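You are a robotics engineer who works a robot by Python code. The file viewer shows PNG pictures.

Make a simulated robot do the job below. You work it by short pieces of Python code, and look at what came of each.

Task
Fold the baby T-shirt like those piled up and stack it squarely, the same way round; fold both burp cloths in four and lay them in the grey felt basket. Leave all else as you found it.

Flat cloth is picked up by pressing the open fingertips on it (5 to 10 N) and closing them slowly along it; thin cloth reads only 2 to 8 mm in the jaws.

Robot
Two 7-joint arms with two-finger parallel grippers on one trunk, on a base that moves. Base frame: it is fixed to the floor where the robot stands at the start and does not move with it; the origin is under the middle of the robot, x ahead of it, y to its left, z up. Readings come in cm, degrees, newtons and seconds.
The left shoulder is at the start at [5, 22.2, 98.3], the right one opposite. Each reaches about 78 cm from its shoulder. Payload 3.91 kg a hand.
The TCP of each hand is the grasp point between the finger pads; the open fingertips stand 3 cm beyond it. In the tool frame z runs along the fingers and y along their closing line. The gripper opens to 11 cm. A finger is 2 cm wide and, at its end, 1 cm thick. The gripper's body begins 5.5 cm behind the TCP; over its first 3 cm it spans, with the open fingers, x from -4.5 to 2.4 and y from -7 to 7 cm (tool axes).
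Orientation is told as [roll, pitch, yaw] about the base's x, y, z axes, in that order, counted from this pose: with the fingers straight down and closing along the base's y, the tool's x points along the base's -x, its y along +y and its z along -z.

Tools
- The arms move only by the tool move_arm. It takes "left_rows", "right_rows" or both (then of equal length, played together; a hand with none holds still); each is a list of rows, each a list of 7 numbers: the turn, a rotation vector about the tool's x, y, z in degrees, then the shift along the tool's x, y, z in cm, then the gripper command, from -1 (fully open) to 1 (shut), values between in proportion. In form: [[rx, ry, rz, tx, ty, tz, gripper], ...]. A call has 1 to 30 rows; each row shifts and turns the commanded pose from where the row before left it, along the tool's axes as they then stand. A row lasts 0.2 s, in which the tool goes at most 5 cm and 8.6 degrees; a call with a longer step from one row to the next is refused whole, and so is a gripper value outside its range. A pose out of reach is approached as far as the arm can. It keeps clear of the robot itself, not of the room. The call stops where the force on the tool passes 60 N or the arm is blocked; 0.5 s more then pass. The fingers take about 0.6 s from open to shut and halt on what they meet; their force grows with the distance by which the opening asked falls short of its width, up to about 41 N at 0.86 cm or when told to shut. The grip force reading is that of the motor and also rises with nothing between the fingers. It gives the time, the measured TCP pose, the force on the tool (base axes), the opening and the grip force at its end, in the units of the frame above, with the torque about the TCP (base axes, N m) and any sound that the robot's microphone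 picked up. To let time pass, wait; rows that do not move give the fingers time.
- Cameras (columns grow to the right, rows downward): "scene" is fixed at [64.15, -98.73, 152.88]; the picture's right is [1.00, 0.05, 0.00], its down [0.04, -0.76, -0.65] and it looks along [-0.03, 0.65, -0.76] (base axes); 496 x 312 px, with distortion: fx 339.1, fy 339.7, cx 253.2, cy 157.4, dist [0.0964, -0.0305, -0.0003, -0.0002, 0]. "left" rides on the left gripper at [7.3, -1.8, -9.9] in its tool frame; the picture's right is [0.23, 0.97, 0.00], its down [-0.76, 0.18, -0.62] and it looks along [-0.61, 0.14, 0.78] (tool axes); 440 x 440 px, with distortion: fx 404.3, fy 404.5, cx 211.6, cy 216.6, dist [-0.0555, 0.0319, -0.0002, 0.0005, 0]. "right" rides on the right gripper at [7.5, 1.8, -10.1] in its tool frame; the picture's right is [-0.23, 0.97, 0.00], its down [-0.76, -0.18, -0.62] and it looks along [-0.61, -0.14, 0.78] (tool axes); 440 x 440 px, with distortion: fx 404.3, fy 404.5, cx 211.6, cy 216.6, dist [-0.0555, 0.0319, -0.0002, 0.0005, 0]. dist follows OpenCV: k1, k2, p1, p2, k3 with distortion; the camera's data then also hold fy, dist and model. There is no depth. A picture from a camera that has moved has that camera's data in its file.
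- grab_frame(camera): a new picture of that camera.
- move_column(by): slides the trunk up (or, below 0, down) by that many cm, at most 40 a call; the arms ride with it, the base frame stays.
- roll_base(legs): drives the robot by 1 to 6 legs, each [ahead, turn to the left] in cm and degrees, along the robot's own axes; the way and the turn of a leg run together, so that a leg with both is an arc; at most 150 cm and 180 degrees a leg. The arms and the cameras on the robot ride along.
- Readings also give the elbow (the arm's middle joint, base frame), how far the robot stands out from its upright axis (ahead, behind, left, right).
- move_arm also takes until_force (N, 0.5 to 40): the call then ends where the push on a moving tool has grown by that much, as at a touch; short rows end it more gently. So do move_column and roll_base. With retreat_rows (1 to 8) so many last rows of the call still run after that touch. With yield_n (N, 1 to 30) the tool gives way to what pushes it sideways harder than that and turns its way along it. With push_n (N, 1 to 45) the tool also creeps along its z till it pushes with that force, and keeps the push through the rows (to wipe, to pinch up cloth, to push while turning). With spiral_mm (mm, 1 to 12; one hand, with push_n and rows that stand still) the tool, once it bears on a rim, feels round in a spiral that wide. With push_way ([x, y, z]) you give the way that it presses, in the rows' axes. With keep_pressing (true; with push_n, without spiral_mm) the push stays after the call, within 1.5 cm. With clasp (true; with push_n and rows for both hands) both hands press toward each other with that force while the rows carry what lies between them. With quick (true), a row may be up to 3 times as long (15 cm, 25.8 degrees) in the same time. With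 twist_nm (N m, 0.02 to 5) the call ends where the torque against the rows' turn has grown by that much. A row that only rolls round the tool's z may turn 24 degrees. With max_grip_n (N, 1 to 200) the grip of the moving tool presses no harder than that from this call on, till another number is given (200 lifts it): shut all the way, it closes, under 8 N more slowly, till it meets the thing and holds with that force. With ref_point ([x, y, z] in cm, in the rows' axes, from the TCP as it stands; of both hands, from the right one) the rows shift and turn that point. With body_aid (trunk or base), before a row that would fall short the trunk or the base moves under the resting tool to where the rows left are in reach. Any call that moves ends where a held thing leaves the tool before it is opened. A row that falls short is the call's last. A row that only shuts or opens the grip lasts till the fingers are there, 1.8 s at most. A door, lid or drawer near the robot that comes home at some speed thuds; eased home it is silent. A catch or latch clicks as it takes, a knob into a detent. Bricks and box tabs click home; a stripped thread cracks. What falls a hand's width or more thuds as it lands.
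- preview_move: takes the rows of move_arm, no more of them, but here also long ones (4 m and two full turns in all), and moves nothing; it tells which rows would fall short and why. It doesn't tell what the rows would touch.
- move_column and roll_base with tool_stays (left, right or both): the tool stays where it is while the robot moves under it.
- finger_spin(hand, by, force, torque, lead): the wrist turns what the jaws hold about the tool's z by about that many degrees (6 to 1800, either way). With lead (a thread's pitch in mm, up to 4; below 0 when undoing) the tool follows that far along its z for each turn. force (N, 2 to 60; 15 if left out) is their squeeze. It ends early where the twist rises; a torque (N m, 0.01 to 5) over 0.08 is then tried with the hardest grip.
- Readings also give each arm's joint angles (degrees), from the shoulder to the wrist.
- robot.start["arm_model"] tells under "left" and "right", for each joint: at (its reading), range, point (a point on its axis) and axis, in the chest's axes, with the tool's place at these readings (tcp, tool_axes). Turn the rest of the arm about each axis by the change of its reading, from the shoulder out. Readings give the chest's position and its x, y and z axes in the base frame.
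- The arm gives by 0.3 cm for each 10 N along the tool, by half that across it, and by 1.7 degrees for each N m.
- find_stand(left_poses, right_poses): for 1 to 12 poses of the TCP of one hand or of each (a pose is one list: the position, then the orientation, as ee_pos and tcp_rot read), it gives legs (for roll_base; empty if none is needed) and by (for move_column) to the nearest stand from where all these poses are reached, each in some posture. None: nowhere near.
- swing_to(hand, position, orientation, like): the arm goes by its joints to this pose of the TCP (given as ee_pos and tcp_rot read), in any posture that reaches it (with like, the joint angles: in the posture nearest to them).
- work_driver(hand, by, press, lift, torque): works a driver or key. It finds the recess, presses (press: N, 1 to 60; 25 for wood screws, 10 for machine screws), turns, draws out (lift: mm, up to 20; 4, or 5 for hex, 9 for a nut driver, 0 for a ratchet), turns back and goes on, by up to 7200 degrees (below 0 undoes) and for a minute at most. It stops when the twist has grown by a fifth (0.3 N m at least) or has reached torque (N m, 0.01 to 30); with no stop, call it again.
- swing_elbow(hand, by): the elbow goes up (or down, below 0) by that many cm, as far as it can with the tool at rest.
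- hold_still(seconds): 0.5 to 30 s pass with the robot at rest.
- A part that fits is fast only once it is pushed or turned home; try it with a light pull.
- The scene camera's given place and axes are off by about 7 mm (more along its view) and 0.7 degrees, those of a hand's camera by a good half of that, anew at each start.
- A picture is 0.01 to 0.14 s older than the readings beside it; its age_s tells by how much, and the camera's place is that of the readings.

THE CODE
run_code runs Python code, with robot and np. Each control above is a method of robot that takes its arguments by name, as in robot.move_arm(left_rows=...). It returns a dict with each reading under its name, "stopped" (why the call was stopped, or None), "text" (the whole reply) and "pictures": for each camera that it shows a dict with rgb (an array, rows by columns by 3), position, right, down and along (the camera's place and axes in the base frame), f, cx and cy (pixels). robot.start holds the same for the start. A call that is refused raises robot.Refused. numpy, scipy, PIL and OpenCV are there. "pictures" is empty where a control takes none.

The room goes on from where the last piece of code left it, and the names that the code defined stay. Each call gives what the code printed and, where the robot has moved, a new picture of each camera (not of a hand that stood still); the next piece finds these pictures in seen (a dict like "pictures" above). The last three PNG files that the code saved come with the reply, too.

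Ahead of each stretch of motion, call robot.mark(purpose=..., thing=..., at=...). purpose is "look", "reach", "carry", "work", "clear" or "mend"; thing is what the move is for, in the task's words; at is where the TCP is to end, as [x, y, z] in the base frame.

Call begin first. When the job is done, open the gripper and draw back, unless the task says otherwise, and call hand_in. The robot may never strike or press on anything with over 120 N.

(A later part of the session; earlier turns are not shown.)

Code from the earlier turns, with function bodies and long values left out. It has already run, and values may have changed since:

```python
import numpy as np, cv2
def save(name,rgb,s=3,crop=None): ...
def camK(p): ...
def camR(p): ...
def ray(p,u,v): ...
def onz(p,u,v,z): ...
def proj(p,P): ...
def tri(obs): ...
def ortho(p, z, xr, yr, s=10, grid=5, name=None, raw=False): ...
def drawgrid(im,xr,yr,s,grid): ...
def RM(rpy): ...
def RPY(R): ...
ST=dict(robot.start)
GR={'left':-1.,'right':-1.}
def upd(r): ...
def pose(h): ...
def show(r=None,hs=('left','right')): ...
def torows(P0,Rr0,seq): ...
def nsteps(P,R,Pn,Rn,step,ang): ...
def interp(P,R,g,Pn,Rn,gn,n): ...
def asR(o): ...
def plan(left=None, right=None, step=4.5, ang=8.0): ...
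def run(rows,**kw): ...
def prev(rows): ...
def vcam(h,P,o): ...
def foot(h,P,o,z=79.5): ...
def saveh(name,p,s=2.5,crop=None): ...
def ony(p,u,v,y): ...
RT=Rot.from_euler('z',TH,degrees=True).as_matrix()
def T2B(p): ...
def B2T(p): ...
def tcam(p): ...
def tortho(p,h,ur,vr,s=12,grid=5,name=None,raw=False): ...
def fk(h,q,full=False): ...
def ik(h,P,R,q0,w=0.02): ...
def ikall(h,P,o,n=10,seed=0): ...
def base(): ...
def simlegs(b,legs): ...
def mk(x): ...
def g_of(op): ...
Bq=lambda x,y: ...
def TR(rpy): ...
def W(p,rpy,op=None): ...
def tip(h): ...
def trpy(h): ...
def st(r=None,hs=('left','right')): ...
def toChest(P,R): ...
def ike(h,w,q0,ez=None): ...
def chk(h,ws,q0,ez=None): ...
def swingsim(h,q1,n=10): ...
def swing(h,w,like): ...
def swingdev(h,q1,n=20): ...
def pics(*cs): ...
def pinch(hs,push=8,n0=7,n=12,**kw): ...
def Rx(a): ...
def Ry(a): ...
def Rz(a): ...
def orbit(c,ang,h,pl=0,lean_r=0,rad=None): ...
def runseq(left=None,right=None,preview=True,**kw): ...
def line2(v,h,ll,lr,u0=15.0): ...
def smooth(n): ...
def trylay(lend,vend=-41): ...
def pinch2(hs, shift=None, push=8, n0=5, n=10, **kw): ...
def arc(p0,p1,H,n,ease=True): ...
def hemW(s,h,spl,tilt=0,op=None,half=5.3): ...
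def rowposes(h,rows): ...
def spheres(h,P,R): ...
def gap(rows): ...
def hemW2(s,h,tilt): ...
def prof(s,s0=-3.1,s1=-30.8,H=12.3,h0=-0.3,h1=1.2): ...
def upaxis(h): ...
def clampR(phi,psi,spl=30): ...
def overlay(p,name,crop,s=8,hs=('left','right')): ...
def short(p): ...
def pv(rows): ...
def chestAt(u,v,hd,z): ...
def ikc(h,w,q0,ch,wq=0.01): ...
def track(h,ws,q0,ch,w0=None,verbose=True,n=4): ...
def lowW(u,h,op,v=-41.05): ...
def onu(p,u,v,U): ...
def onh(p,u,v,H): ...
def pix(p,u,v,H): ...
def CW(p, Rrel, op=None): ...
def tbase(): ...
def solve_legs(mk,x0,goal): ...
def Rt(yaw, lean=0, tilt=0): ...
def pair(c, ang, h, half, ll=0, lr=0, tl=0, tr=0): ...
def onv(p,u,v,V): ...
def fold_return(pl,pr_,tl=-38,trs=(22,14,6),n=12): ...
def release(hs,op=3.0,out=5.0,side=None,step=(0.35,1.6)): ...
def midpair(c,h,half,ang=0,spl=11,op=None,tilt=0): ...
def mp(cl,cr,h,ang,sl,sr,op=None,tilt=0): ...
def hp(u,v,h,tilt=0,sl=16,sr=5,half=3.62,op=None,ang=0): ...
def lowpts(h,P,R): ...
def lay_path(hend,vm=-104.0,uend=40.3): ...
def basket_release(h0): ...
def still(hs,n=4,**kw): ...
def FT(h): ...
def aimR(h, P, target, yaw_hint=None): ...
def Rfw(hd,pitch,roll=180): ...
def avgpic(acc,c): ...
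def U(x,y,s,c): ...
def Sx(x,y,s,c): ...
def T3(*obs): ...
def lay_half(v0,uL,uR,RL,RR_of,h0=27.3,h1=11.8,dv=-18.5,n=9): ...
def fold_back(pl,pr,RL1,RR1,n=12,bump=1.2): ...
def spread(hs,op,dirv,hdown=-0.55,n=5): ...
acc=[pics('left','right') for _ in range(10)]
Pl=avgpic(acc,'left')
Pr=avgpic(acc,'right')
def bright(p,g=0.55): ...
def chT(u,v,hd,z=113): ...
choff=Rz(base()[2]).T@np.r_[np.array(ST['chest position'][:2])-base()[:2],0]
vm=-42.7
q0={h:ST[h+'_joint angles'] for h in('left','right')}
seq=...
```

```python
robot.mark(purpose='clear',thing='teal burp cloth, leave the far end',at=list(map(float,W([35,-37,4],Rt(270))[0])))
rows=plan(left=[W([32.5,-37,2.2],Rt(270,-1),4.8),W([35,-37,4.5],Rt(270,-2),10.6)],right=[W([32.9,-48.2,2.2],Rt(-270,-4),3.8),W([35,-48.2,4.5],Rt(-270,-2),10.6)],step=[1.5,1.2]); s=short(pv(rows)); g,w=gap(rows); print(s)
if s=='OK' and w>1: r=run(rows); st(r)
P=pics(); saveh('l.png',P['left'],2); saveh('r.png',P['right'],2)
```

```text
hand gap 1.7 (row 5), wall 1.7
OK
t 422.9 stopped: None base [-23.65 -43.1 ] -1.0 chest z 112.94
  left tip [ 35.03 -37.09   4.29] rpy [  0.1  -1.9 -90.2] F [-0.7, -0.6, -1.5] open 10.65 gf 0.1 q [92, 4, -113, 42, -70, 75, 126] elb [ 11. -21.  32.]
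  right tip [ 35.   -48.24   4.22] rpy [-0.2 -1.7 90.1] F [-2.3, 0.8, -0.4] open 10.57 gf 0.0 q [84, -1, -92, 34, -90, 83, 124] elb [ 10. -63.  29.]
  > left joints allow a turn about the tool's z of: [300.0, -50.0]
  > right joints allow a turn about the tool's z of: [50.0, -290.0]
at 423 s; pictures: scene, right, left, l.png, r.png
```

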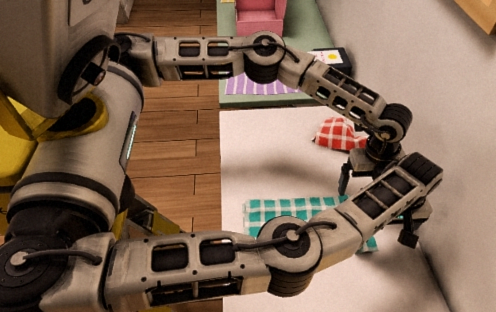

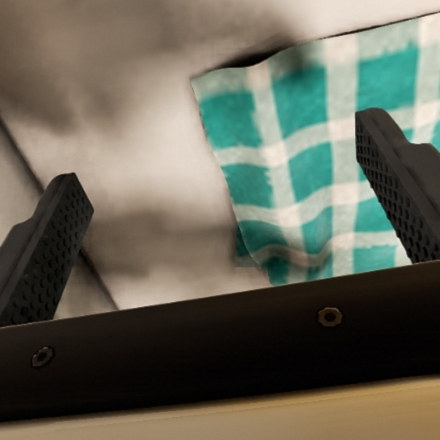

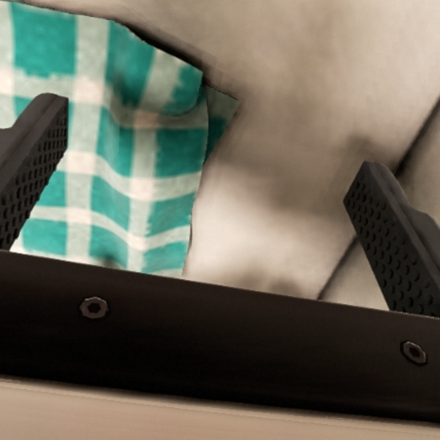

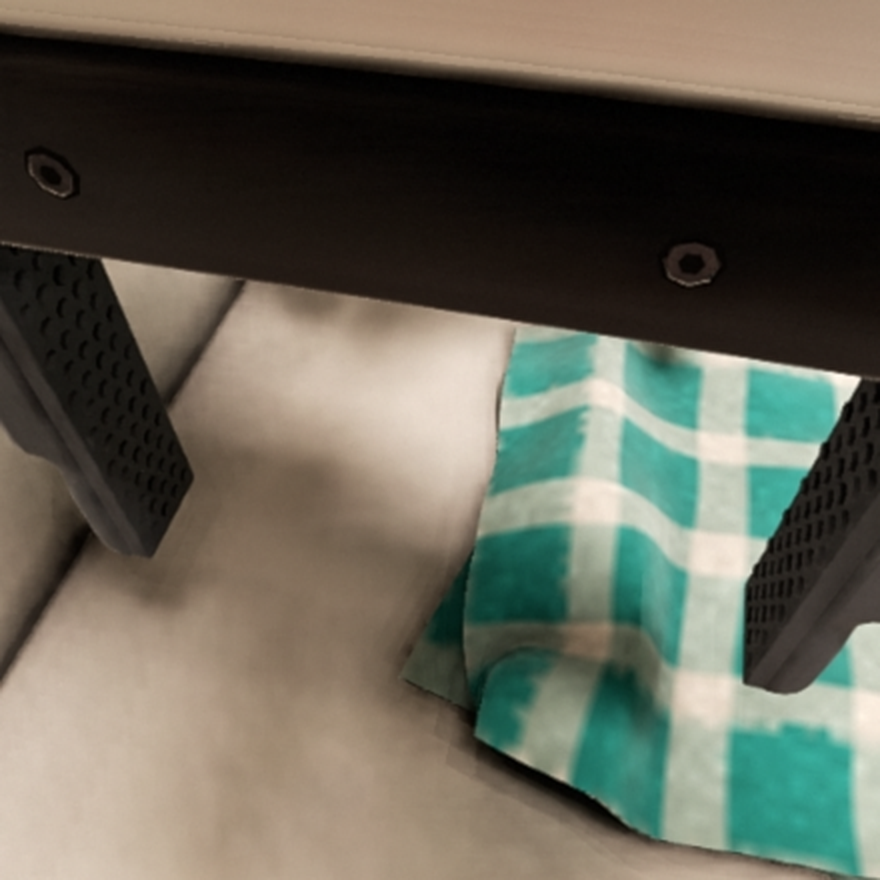

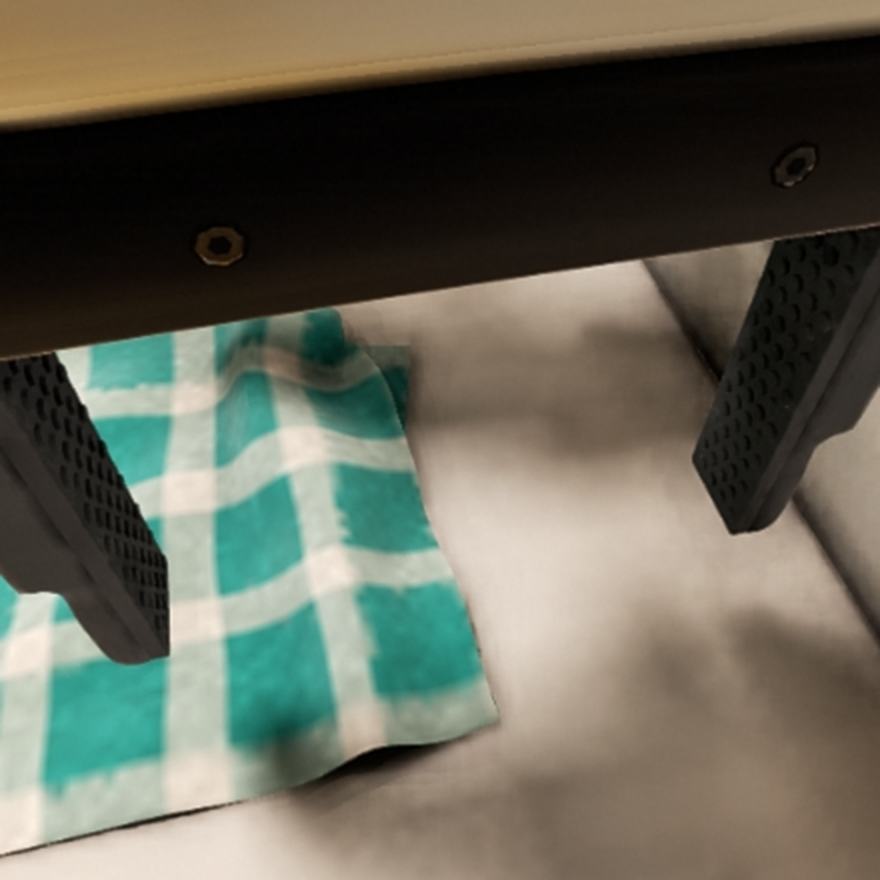

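```python
robot.mark(purpose='reach',thing='teal burp cloth, near end',at=list(map(float,W([7,-36.5,4.3],Rt(270))[0])))
r=upd(robot.roll_base(legs=[[-28.5,0.5]])); st(r)
P=pics(); tortho(P['left'],-0.6,(-2,22),(-54,-30),30,2,'o1.png'); tortho(P['right'],-0.6,(-2,22),(-54,-30),30,2,'o2.png'); tortho(P['scene'],-0.6,(-2,40),(-56,-30),22,2,'o3.png')
```

```text
t 425.1 stopped: None base [-52.35 -42.39] -0.4 chest z 112.94
  left tip [  6.45 -36.2    4.28] rpy [  0.2  -1.9 -89.7] F [-0.9, -0.5, -1.4] open 10.65 gf 0.1 q [92, 4, -113, 42, -70, 75, 126] elb [-18. -21.  32.]
  right tip [  6.46 -47.35   4.25] rpy [-0.3 -1.7 90.5] F [-0.3, 0.7, -0.8] open 10.57 gf 0.1 q [85, -1, -92, 35, -90, 83, 124] elb [-18. -63.  29.]
at 425 s; pictures: scene, right, left, o1.png, o2.png, o3.png
```

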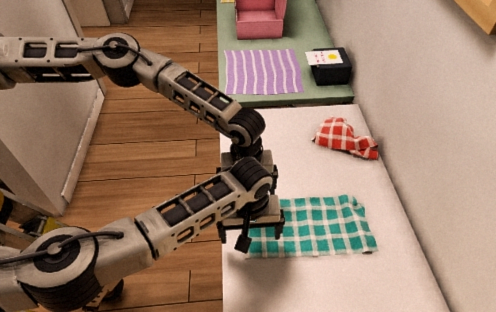

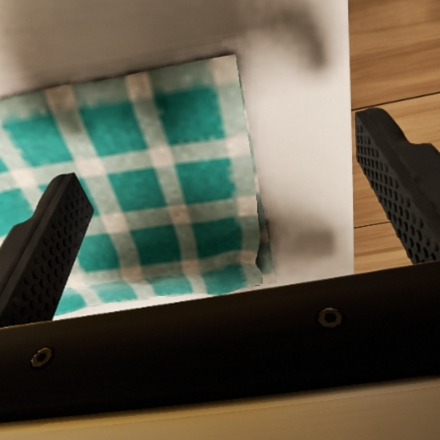

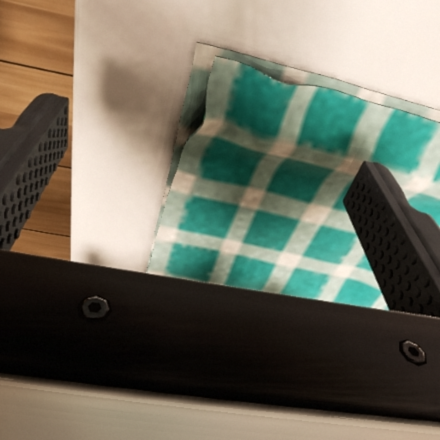

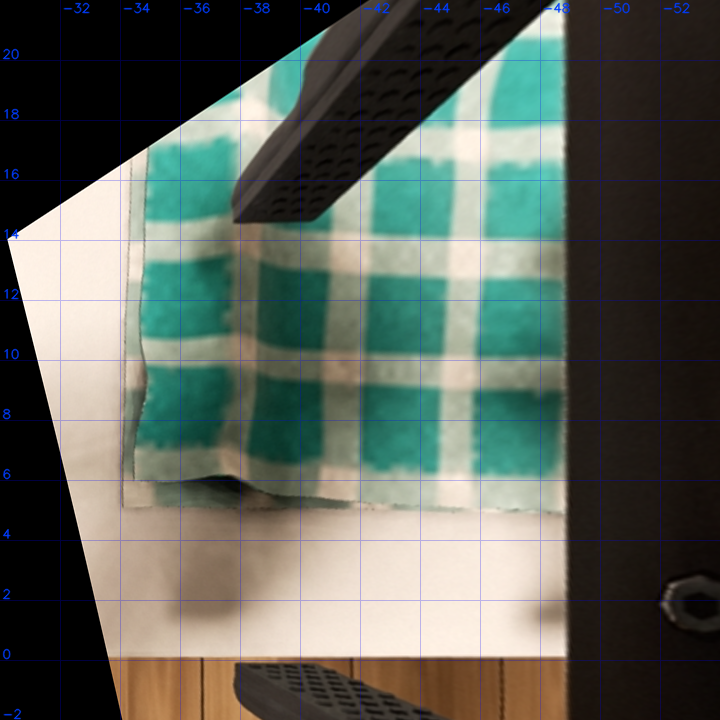

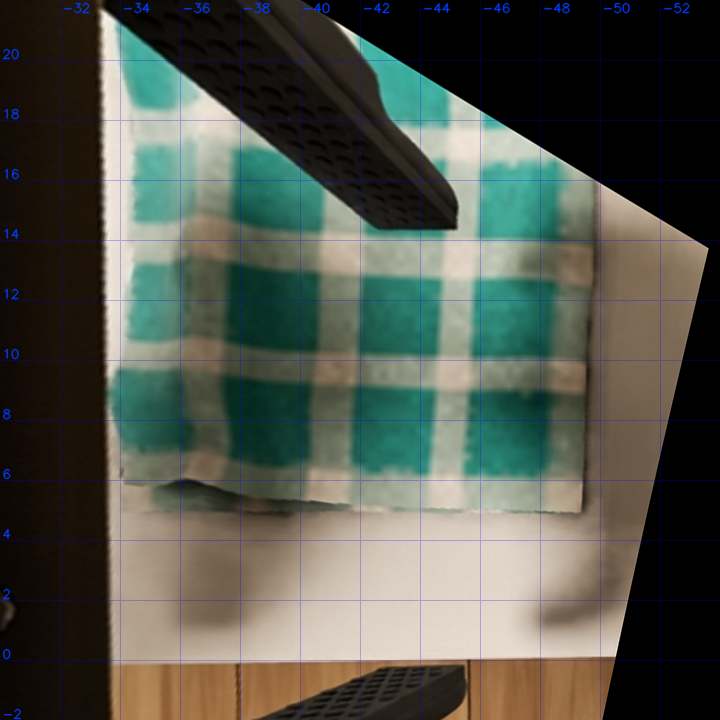

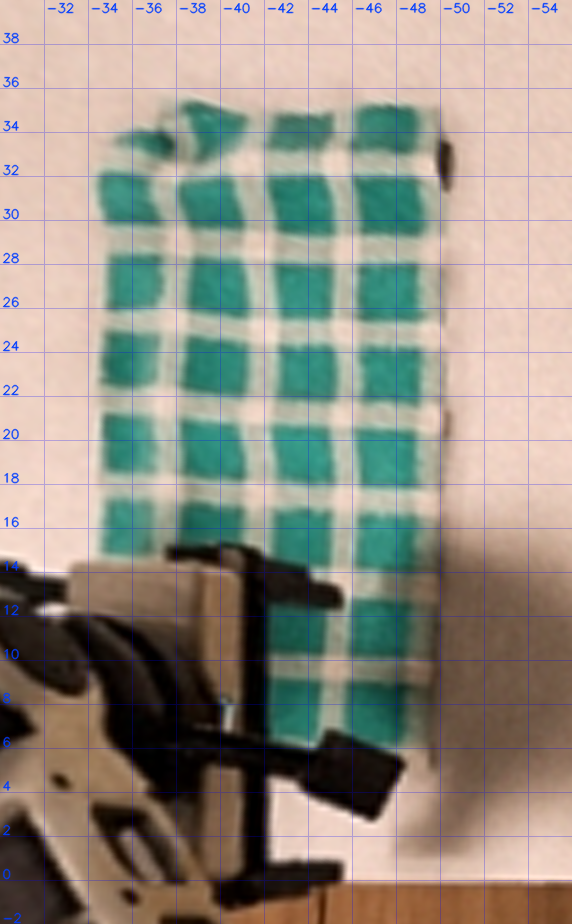

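```python
def hq(u,v,h,tilt,s,half=5.6,op=None):
    return W([u,v+half,h],RT@Ry(tilt)@Rx(-s)@RM([0,0,-90]),op),W([u,v-half,h],RT@Ry(tilt)@Rx(s)@RM([0,0,90]),op)
vm=-41.75
a=hq(6.4,vm,1.0,2,2,op=10.6); b=hq(6.4,vm,-0.3,2,2,op=10.6)
rows=plan(left=[a[0],b[0]],right=[a[1],b[1]],step=[1.7,0.65]); s=short(pv(rows)); g,w=gap(rows); print(s)
if s=='OK' and g>0.8:
    r=run(rows)
    robot.mark(purpose='work',thing='teal burp cloth, slide the near end over the edge',at=list(map(float,hq(-2.3,vm,-0.45,2,2)[0][0])))
    rows={}
    for h in('left','right'):
        D=pose(h)[1].T@(RT@np.array([-8.7,0,0])); g_=float(GR[h]); ss=np.diff(np.r_[0,0.5*smooth(10)+0.05*np.arange(1,11)])
        rows[h+'_rows']=[[0,0,0,0,0,0,g_]]*3+[[0,0,0,*map(float,D*k),g_] for k in ss]
    r=run(rows,push_n=4); st(r)
    P=pics(); tortho(P['left'],-0.7,(-10,14),(-54,-30),30,2,'o1.png'); tortho(P['right'],-0.7,(-10,14),(-54,-30),30,2,'o2.png'); tortho(P['scene'],-0.6,(-8,34),(-56,-30),22,2,'o3.png')
```

```text
hand gap 1.6 (row 1), wall 29.9
OK
t 429.4 stopped: None base [-52.82 -42.97] -0.4 chest z 112.95
  left tip [ -2.24 -36.26  -0.61] rpy [ -1.1  -2.2 -90. ] F [1.4, -1.0, 3.3] open 10.65 gf 0.6 q [94, 15, -118, 74, -76, 64, 145] elb [-18. -15.  33.]
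  right tip [ -2.29 -47.3   -0.65] rpy [ 1.3 -2.  90. ] F [0.6, 1.9, 5.2] open 10.61 gf 0.7 q [80, 14, -95, 70, -94, 79, 146] elb [-19. -70.  27.]
  > left joints allow a turn about the tool's z of: [310.0, -30.0]
  > right joints allow a turn about the tool's z of: [30.0, -310.0]
at 430 s; pictures: scene, right, left, o1.png, o2.png, o3.png
```

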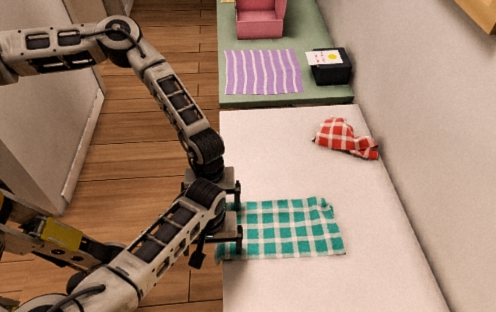

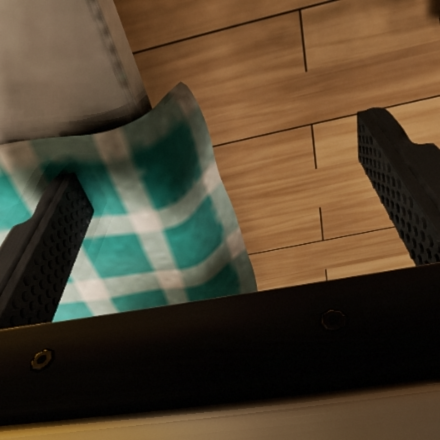

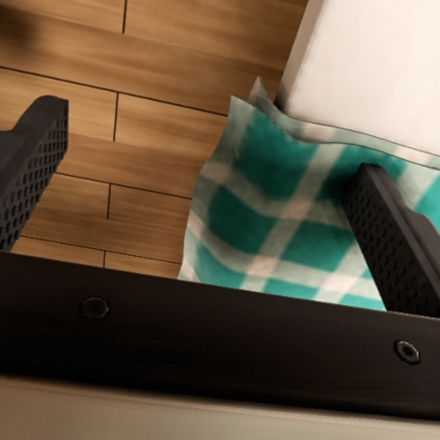

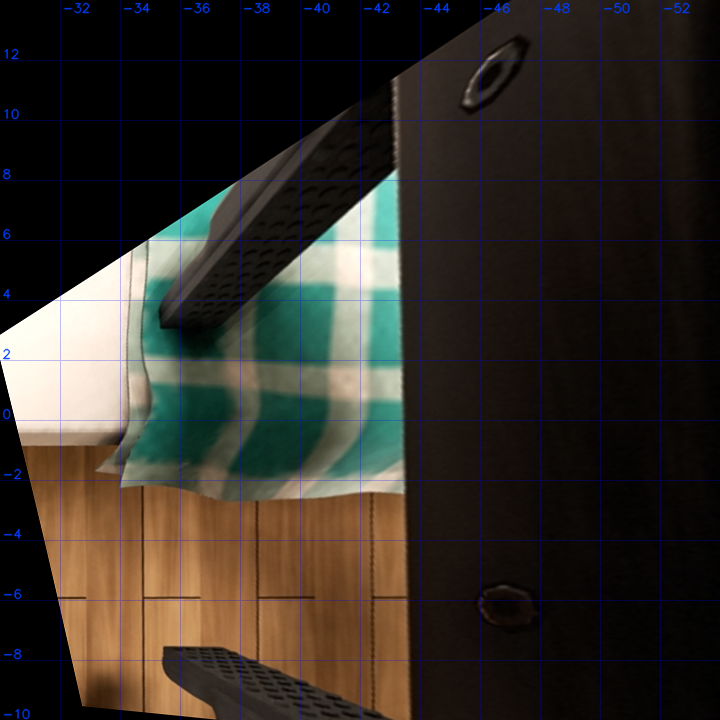

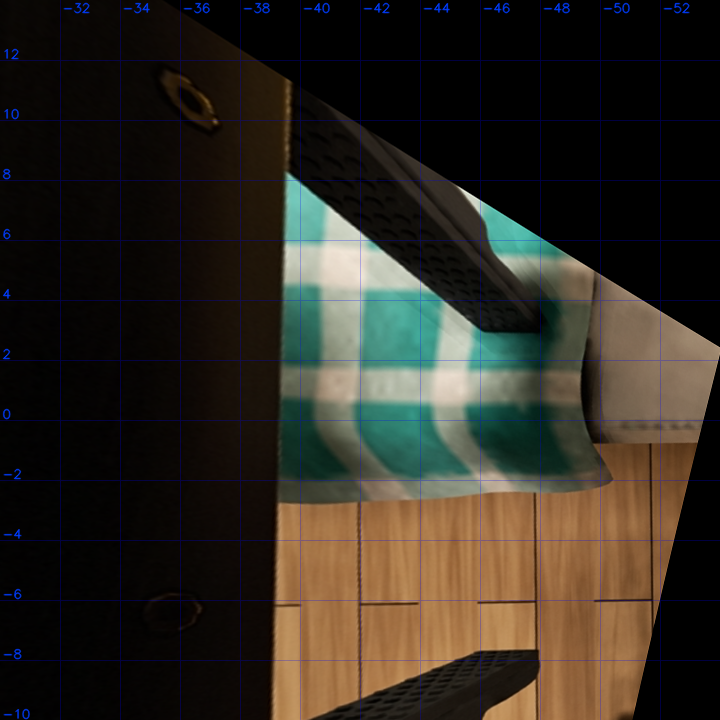

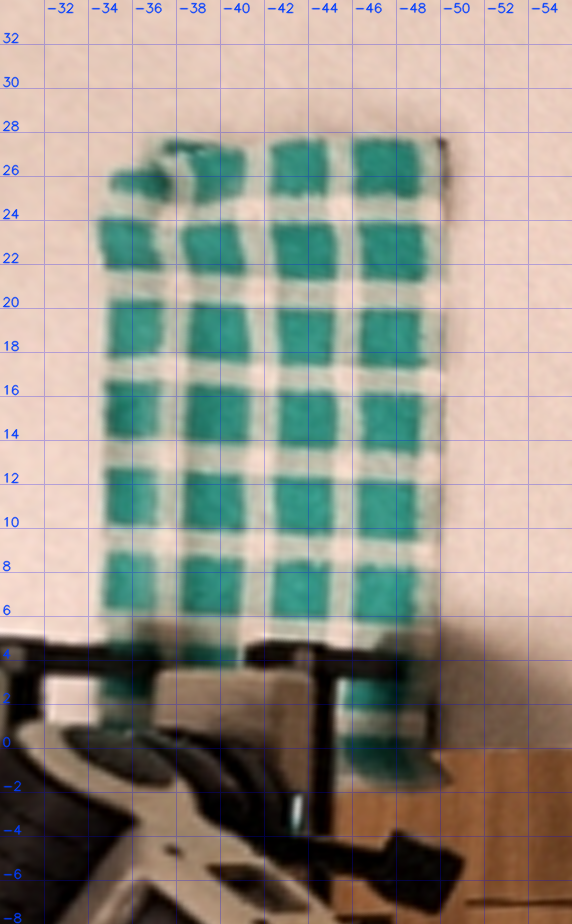

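```python
acc=[pics() for _ in range(6)]; Pl=avgpic(acc,'left');Pr=avgpic(acc,'right');Ps=avgpic(acc,'scene')
save('l.png',bright(Pl,0.7)['rgb'],4,(130,40,380,310)); save('r.png',bright(Pr,0.7)['rgb'],4,(40,40,290,310)); save('s.png',bright(Ps,0.7)['rgb'],14,(195,215,255,280))
print(tcam(Pl)['position'],tcam(Pr)['position'])
```

```text
[ -3.76 -28.65  11.96] [ -3.75 -55.24  12.2 ]
at 430 s; pictures: l.png, r.png, s.png
```

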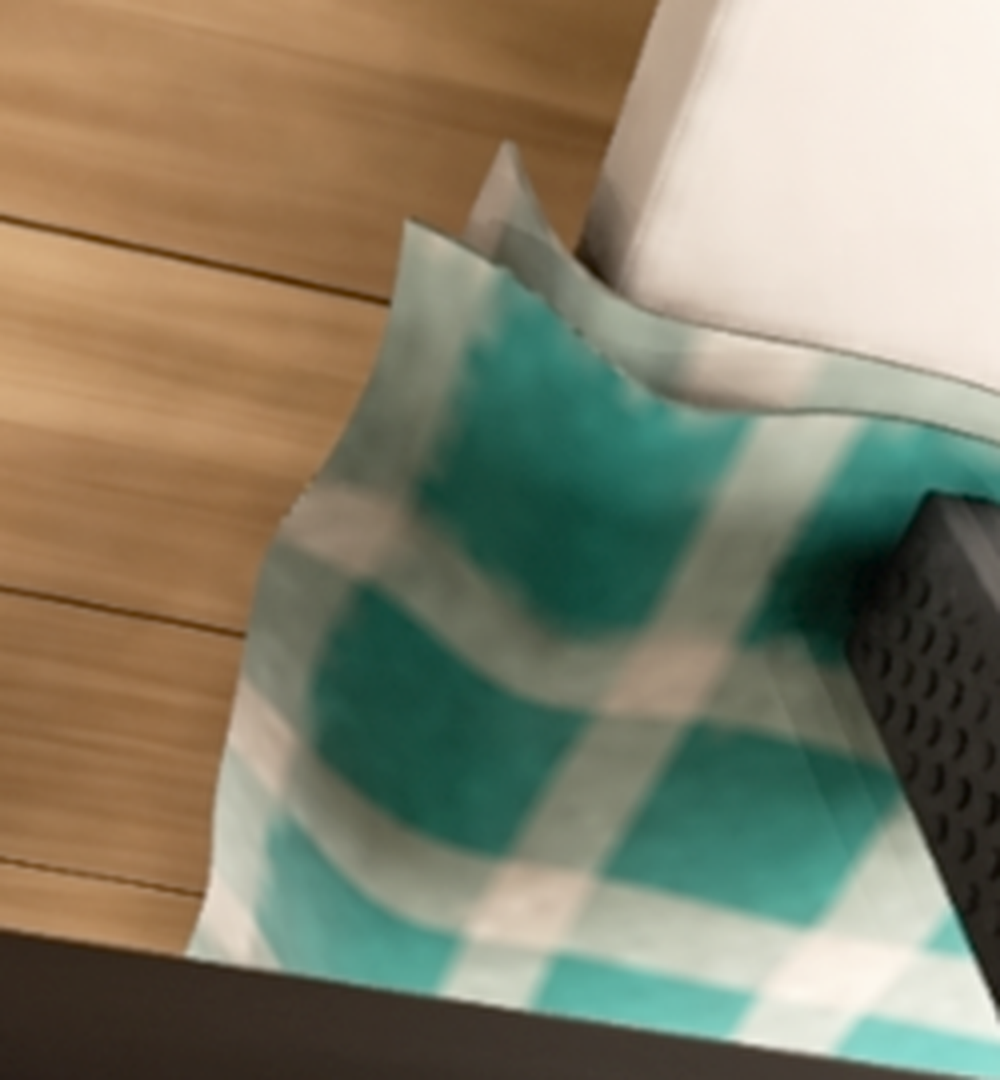

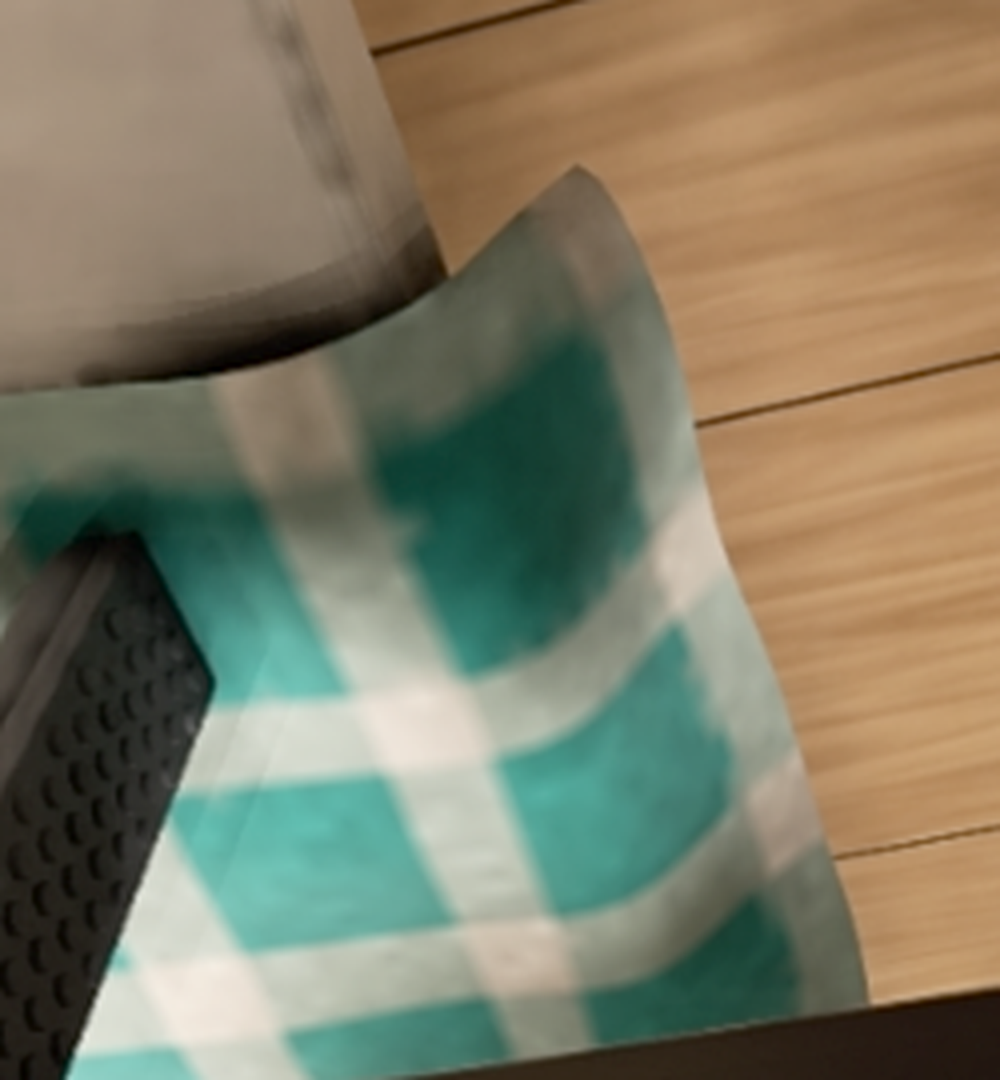

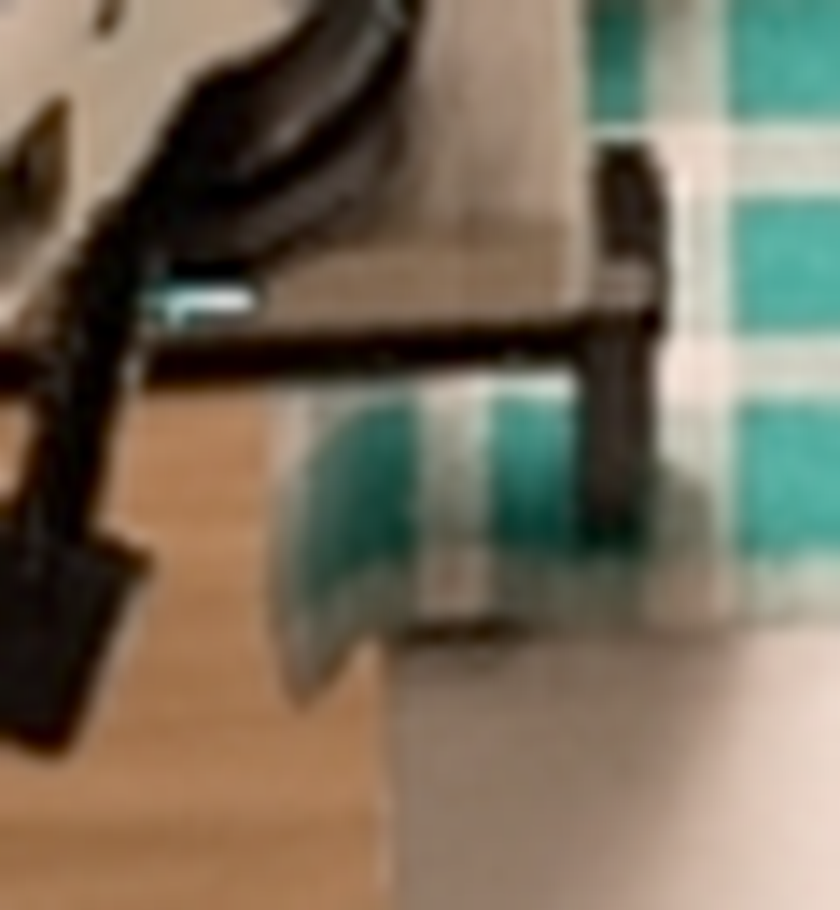

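```python
print('hinge',T3((Pr,*Sx(578,165,4,(40,40))),(Ps,*Sx(300,712,14,(195,215)))), onv(Pr,*Sx(578,165,4,(40,40)),-49.3))
print('C',onv(Pl,*Sx(510,140,4,(130,40)),-34.2),'B',onv(Pl,*Sx(408,218,4,(130,40)),-34.5))
print('mid',T3((Pr,*Sx(795,765,4,(40,40))),(Pl,*Sx(240,680,4,(130,40)))), T3((Pr,*Sx(795,765,4,(40,40))),(Pl,*Sx(207,900,4,(130,40)))))
print('r stripe',onv(Pr,*Sx(700,490,4,(40,40)),-45.6),'l stripe',onv(Pl,*Sx(315,485,4,(130,40)),-37.3))
print('edge top',onh(Pl,*Sx(690,100,4,(130,40)),-0.9),onh(Pr,*Sx(320,120,4,(40,40)),-0.9),'bottom',onu(Pl,*Sx(625,100,4,(130,40)),-0.2))
```

```text
hinge (array([ -1.65, -49.11,  -4.15]), [0.0, 0.0]) [ -1.71 -49.3   -3.66]
C [ -1.1  -34.2   -3.74] B [ -2.08 -34.5   -2.01]
mid (array([ -2.39, -41.18,  -3.2 ]), [0.02, 0.02]) (array([ -2.43, -42.98,  -1.22]), [0.11, 0.11])
r stripe [ -2.11 -45.6   -3.11] l stripe [ -2.3  -37.3   -1.72]
edge top [ -0.3  -32.54  -0.9 ] [ -0.14 -51.21  -0.9 ] bottom [ -0.2  -33.47  -3.48]
at 430 s; pictures: none, as the robot has not moved
```

```python
def lq(Lu,Lh,w,tilt,s,vl=-36.2,vr=-47.3):
    # pose from the lower (near) finger's pad tip
    c=np.array([np.cos(np.radians(tilt)),0,-np.sin(np.radians(tilt))])*w/2
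    return (W(np.array([Lu,vl,Lh])+c,RT@Ry(tilt)@Rx(-s)@RM([0,0,-90]),w),W(np.array([Lu,vr,Lh])+c,RT@Ry(tilt)@Rx(s)@RM([0,0,90]),w))
for tl,s in[(-55,20),(-50,15),(-50,20),(-45,15)]:
    ws=[lq(-7.5,0.5,10.6,0,3),lq(-5.5,-4.5,10.6,-30,s*0.6),lq(-3.5,-6,10,tl+4,s),lq(-0.8,-5.3,9,tl,s),lq(-2.3,-1.9,6,tl,s),lq(-0.7,-1.1,0.01,tl,s)]
    rows=plan(left=[w[0] for w in ws],right=[w[1] for w in ws],step=2.5,ang=6); print(tl,s,short(pv(rows))); gap(rows)
```

```text
-55 20 left hand would fall short: row 11, 12 (row 11: joint 5, 7 at its end (1 is at the shoulder); short by 0.3 cm and 5.0 degrees; another posture of the arm reaches the last pose
hand gap 2.4 (row 1), wall 38.9
-50 15 left hand would fall short: row 11 (row 11: joint 5, 7 at its end (1 is at the shoulder); short by 0.9 cm and 3.0 degrees; another posture of the arm reaches the last pose; wi
hand gap 2.4 (row 1), wall 38.9
-50 20 left hand would fall short: row 12, 14 (row 12: joint 5 at its end (1 is at the shoulder); short by 0.3 cm and 0.0 degrees; another posture of the arm reaches the last pose; w
hand gap 2.4 (row 1), wall 38.9
-45 15 OK
hand gap 2.4 (row 1), wall 38.9
at 430 s; pictures: scene
```

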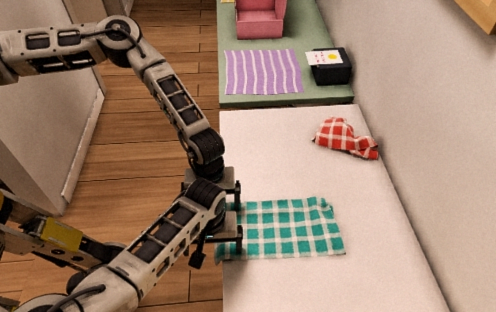

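```python
for tl,s in[(-47,18),(-45,15)]:
    ws=[lq(-7.5,0.5,10.6,0,3),lq(-5.8,-4.0,10.6,-28,s*0.6),lq(-3.6,-6.0,10.2,tl+3,s),lq(-0.85,-5.5,9.4,tl,s)]
    ws2=ws+[lq(-2.3,-1.9,6,tl,s),lq(-0.7,-1.1,0.01,tl,s)]
    ok=short(pv(plan(left=[w[0] for w in ws2],right=[w[1] for w in ws2],step=2.5,ang=6))); print(tl,s,ok)
    if ok=='OK': break
rows=plan(left=[w[0] for w in ws],right=[w[1] for w in ws],step=[1.2,2.5,2.0,1.0],ang=6); g,w=gap(rows)
if short(pv(rows))=='OK':
    robot.mark(purpose='reach',thing='teal burp cloth, under the overhanging corners',at=list(map(float,ws[-1][0][0])))
    r=run(rows); st(r)
    P=pics(); saveh('l.png',bright(P['left'],0.75),2); saveh('r.png',bright(P['right'],0.75),2); save('s.png',bright(P['scene'],0.75)['rgb'],8,(160,180,280,290))
```

```text
-47 18 OK
hand gap 2.4 (row 1), wall 38.9
t 432.9 stopped: None base [-52.83 -42.97] -0.4 chest z 112.96
  left tip [  2.2  -36.1   -2.48] rpy [  47.4  -12.2 -103.1] F [-0.7, -0.4, -3.4] open 9.4 gf 0.0 q [56, 36, -85, 99, -161, 47, 167] elb [-26.  -5.  18.]
  right tip [  2.19 -47.35  -2.41] rpy [-47.5 -12.5 103.3] F [1.2, -1.0, -1.0] open 9.4 gf 0.1 q [53, 32, -81, 97, -161, 50, 163] elb [-27. -79.  16.]
  > left joints allow a turn about the tool's z of: [360.0, -50.0]
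  > right joints allow a turn about the tool's z of: [30.0, -360.0]
at 433 s; pictures: scene, right, left, l.png, r.png, s.png
```

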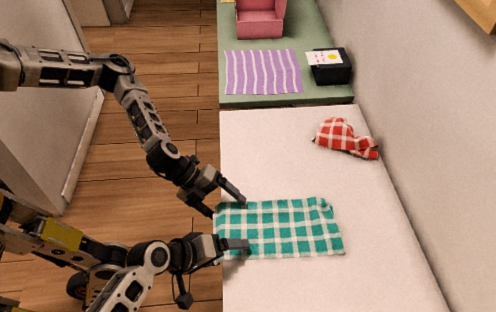

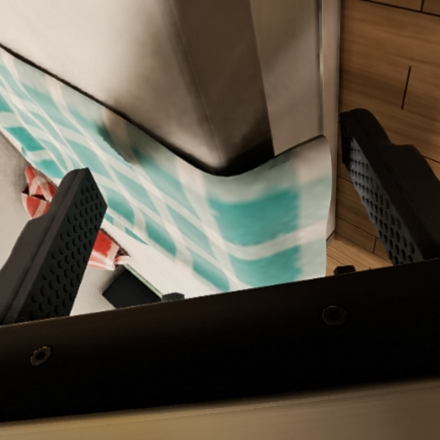

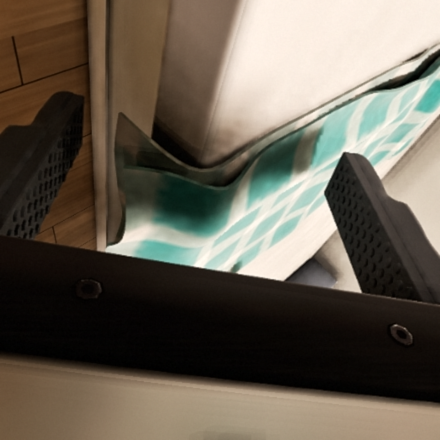

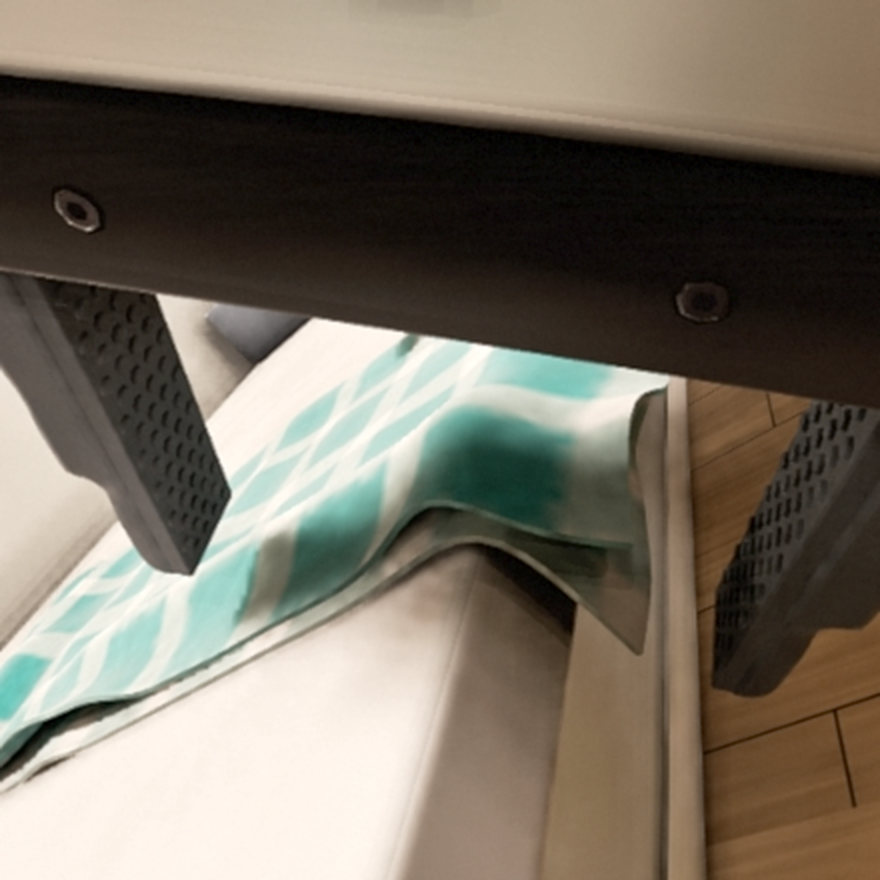

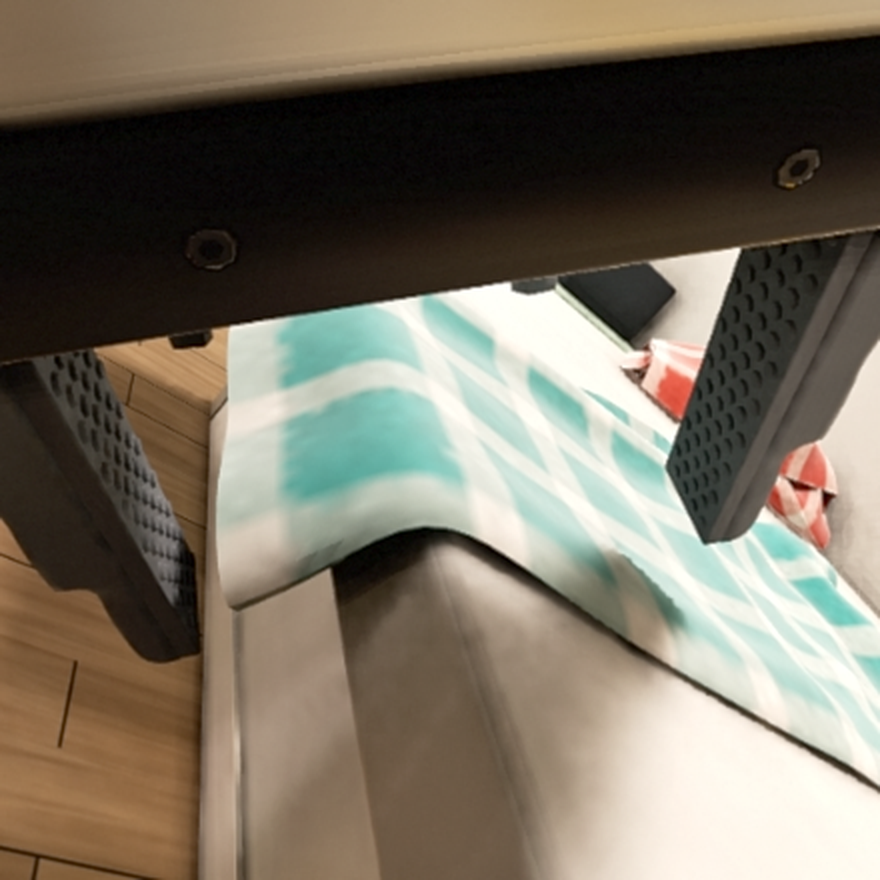

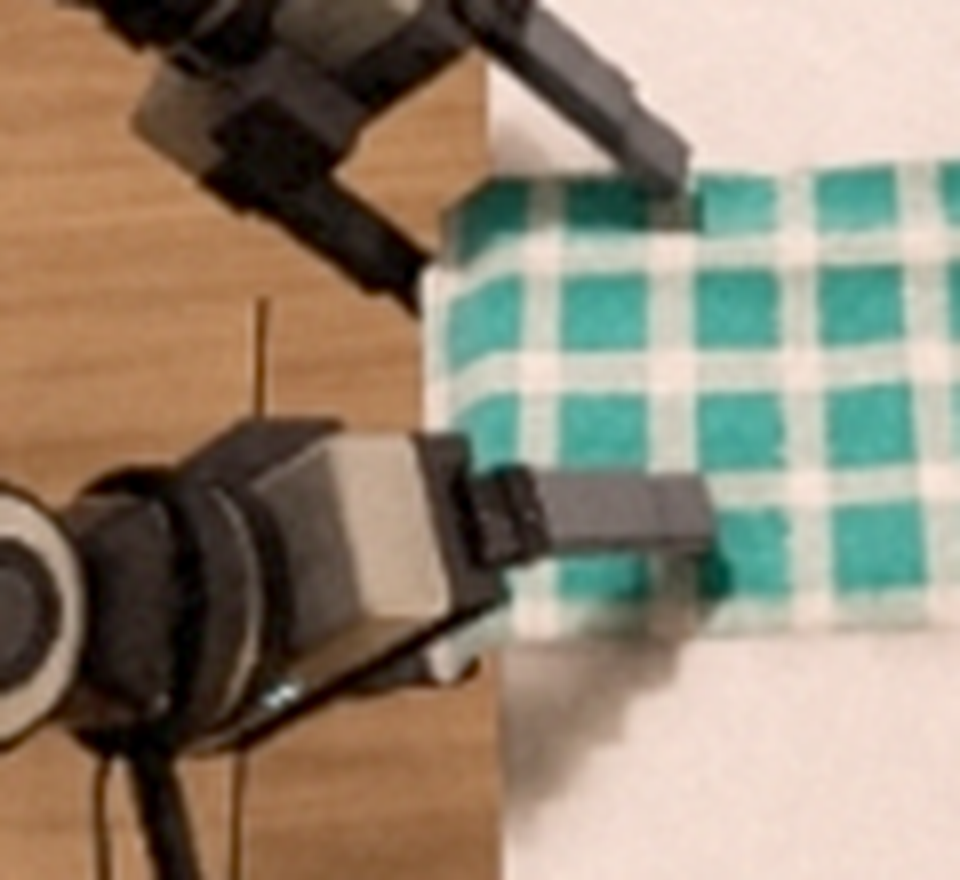

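```python
Pl2,Pr2=P['left'],P['right']; z=(0,0)
print('C',T3((Pl,*Sx(510,140,4,(130,40))),(Pl2,*U(641,655,2,z))),'B',T3((Pl,*Sx(408,218,4,(130,40))),(Pl2,*U(632,548,2,z))))
print('hinge',T3((Pr,*Sx(578,165,4,(40,40))),(Pr2,*U(235,608,2,z))))
print('lstripe',T3((Pl,*Sx(315,485,4,(130,40))),(Pl2,*U(628,440,2,z))))
print('Lfinger',onv(Pl2,*U(712,685,2,z),-35.25),onv(Pl2,*U(718,595,2,z),-37.15),'Rfinger',onv(Pr2,*U(198,652,2,z),-48.3),onv(Pr2,*U(195,555,2,z),-46.4))
print('table edge',onh(Pl2,*U(440,700,2,z),-0.9),onh(Pr2,*U(490,700,2,z),-0.9),onu(Pl2,*U(560,720,2,z),-0.2),onu(Pr2,*U(357,720,2,z),-0.2))
```

```text
C (array([ -1.  , -34.21,  -3.91]), [0.08, 0.08]) B (array([ -1.92, -34.59,  -2.4 ]), [0.13, 0.13])
hinge (array([ -1.67, -49.28,  -3.77]), [0.03, 0.03])
lstripe (array([ -1.98, -37.45,  -2.23]), [0.3, 0.3])
Lfinger [ -0.87 -35.25  -6.  ] [ -1.18 -37.15  -5.86] Rfinger [ -1.11 -48.3   -5.69] [ -1.51 -46.4   -5.3 ]
table edge [ -0.5  -31.18  -0.9 ] [ -0.22 -52.68  -0.9 ] [ -0.2  -32.69  -3.16] [ -0.2  -51.32  -3.08]
at 433 s; pictures: none, as the robot has not moved
```

```python
tl,s=-47,18
pts=[(0.3,-5.5,9.4),(0.25,-4.9,9.0),(-0.7,-4.25,8.4),(-1.5,-3.3,7.6),(-1.8,-2.0,6.4),(-1.5,-0.6,5.0)]
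ws=[lq(a,b,w,tl,s) for a,b,w in pts]
rows=plan(left=[w[0] for w in ws],right=[w[1] for w in ws],step=0.6,ang=6); ok=short(pv(rows)); print(ok)
if ok=='OK':
    robot.mark(purpose='reach',thing='teal burp cloth, scoop the corners',at=list(map(float,ws[-1][0][0])))
    r=run(rows); st(r)
    P=pics(); saveh('l.png',bright(P['left'],0.75),2); saveh('r.png',bright(P['right'],0.75),2); save('s.png',bright(P['scene'],0.75)['rgb'],8,(160,180,280,290))
```

```text
OK
t 436.2 stopped: None base [-52.83 -42.97] -0.4 chest z 112.95
  left tip [  0.13 -36.21   1.24] rpy [  48.5  -12.1 -103.5] F [0.5, -0.8, -2.9] open 4.99 gf 0.1 q [44, 37, -67, 109, -161, 57, 155] elb [-29.  -4.  15.]
  right tip [  0.23 -47.28   1.27] rpy [-48.8 -12.1 103.4] F [3.2, -1.1, -1.3] open 4.99 gf 0.1 q [46, 33, -70, 106, -162, 58, 157] elb [-29. -80.  14.]
  > left joints allow a turn about the tool's z of: [360.0, -40.0]
  > right joints allow a turn about the tool's z of: [30.0, -360.0]
at 436 s; pictures: scene, right, left, l.png, r.png, s.png
```

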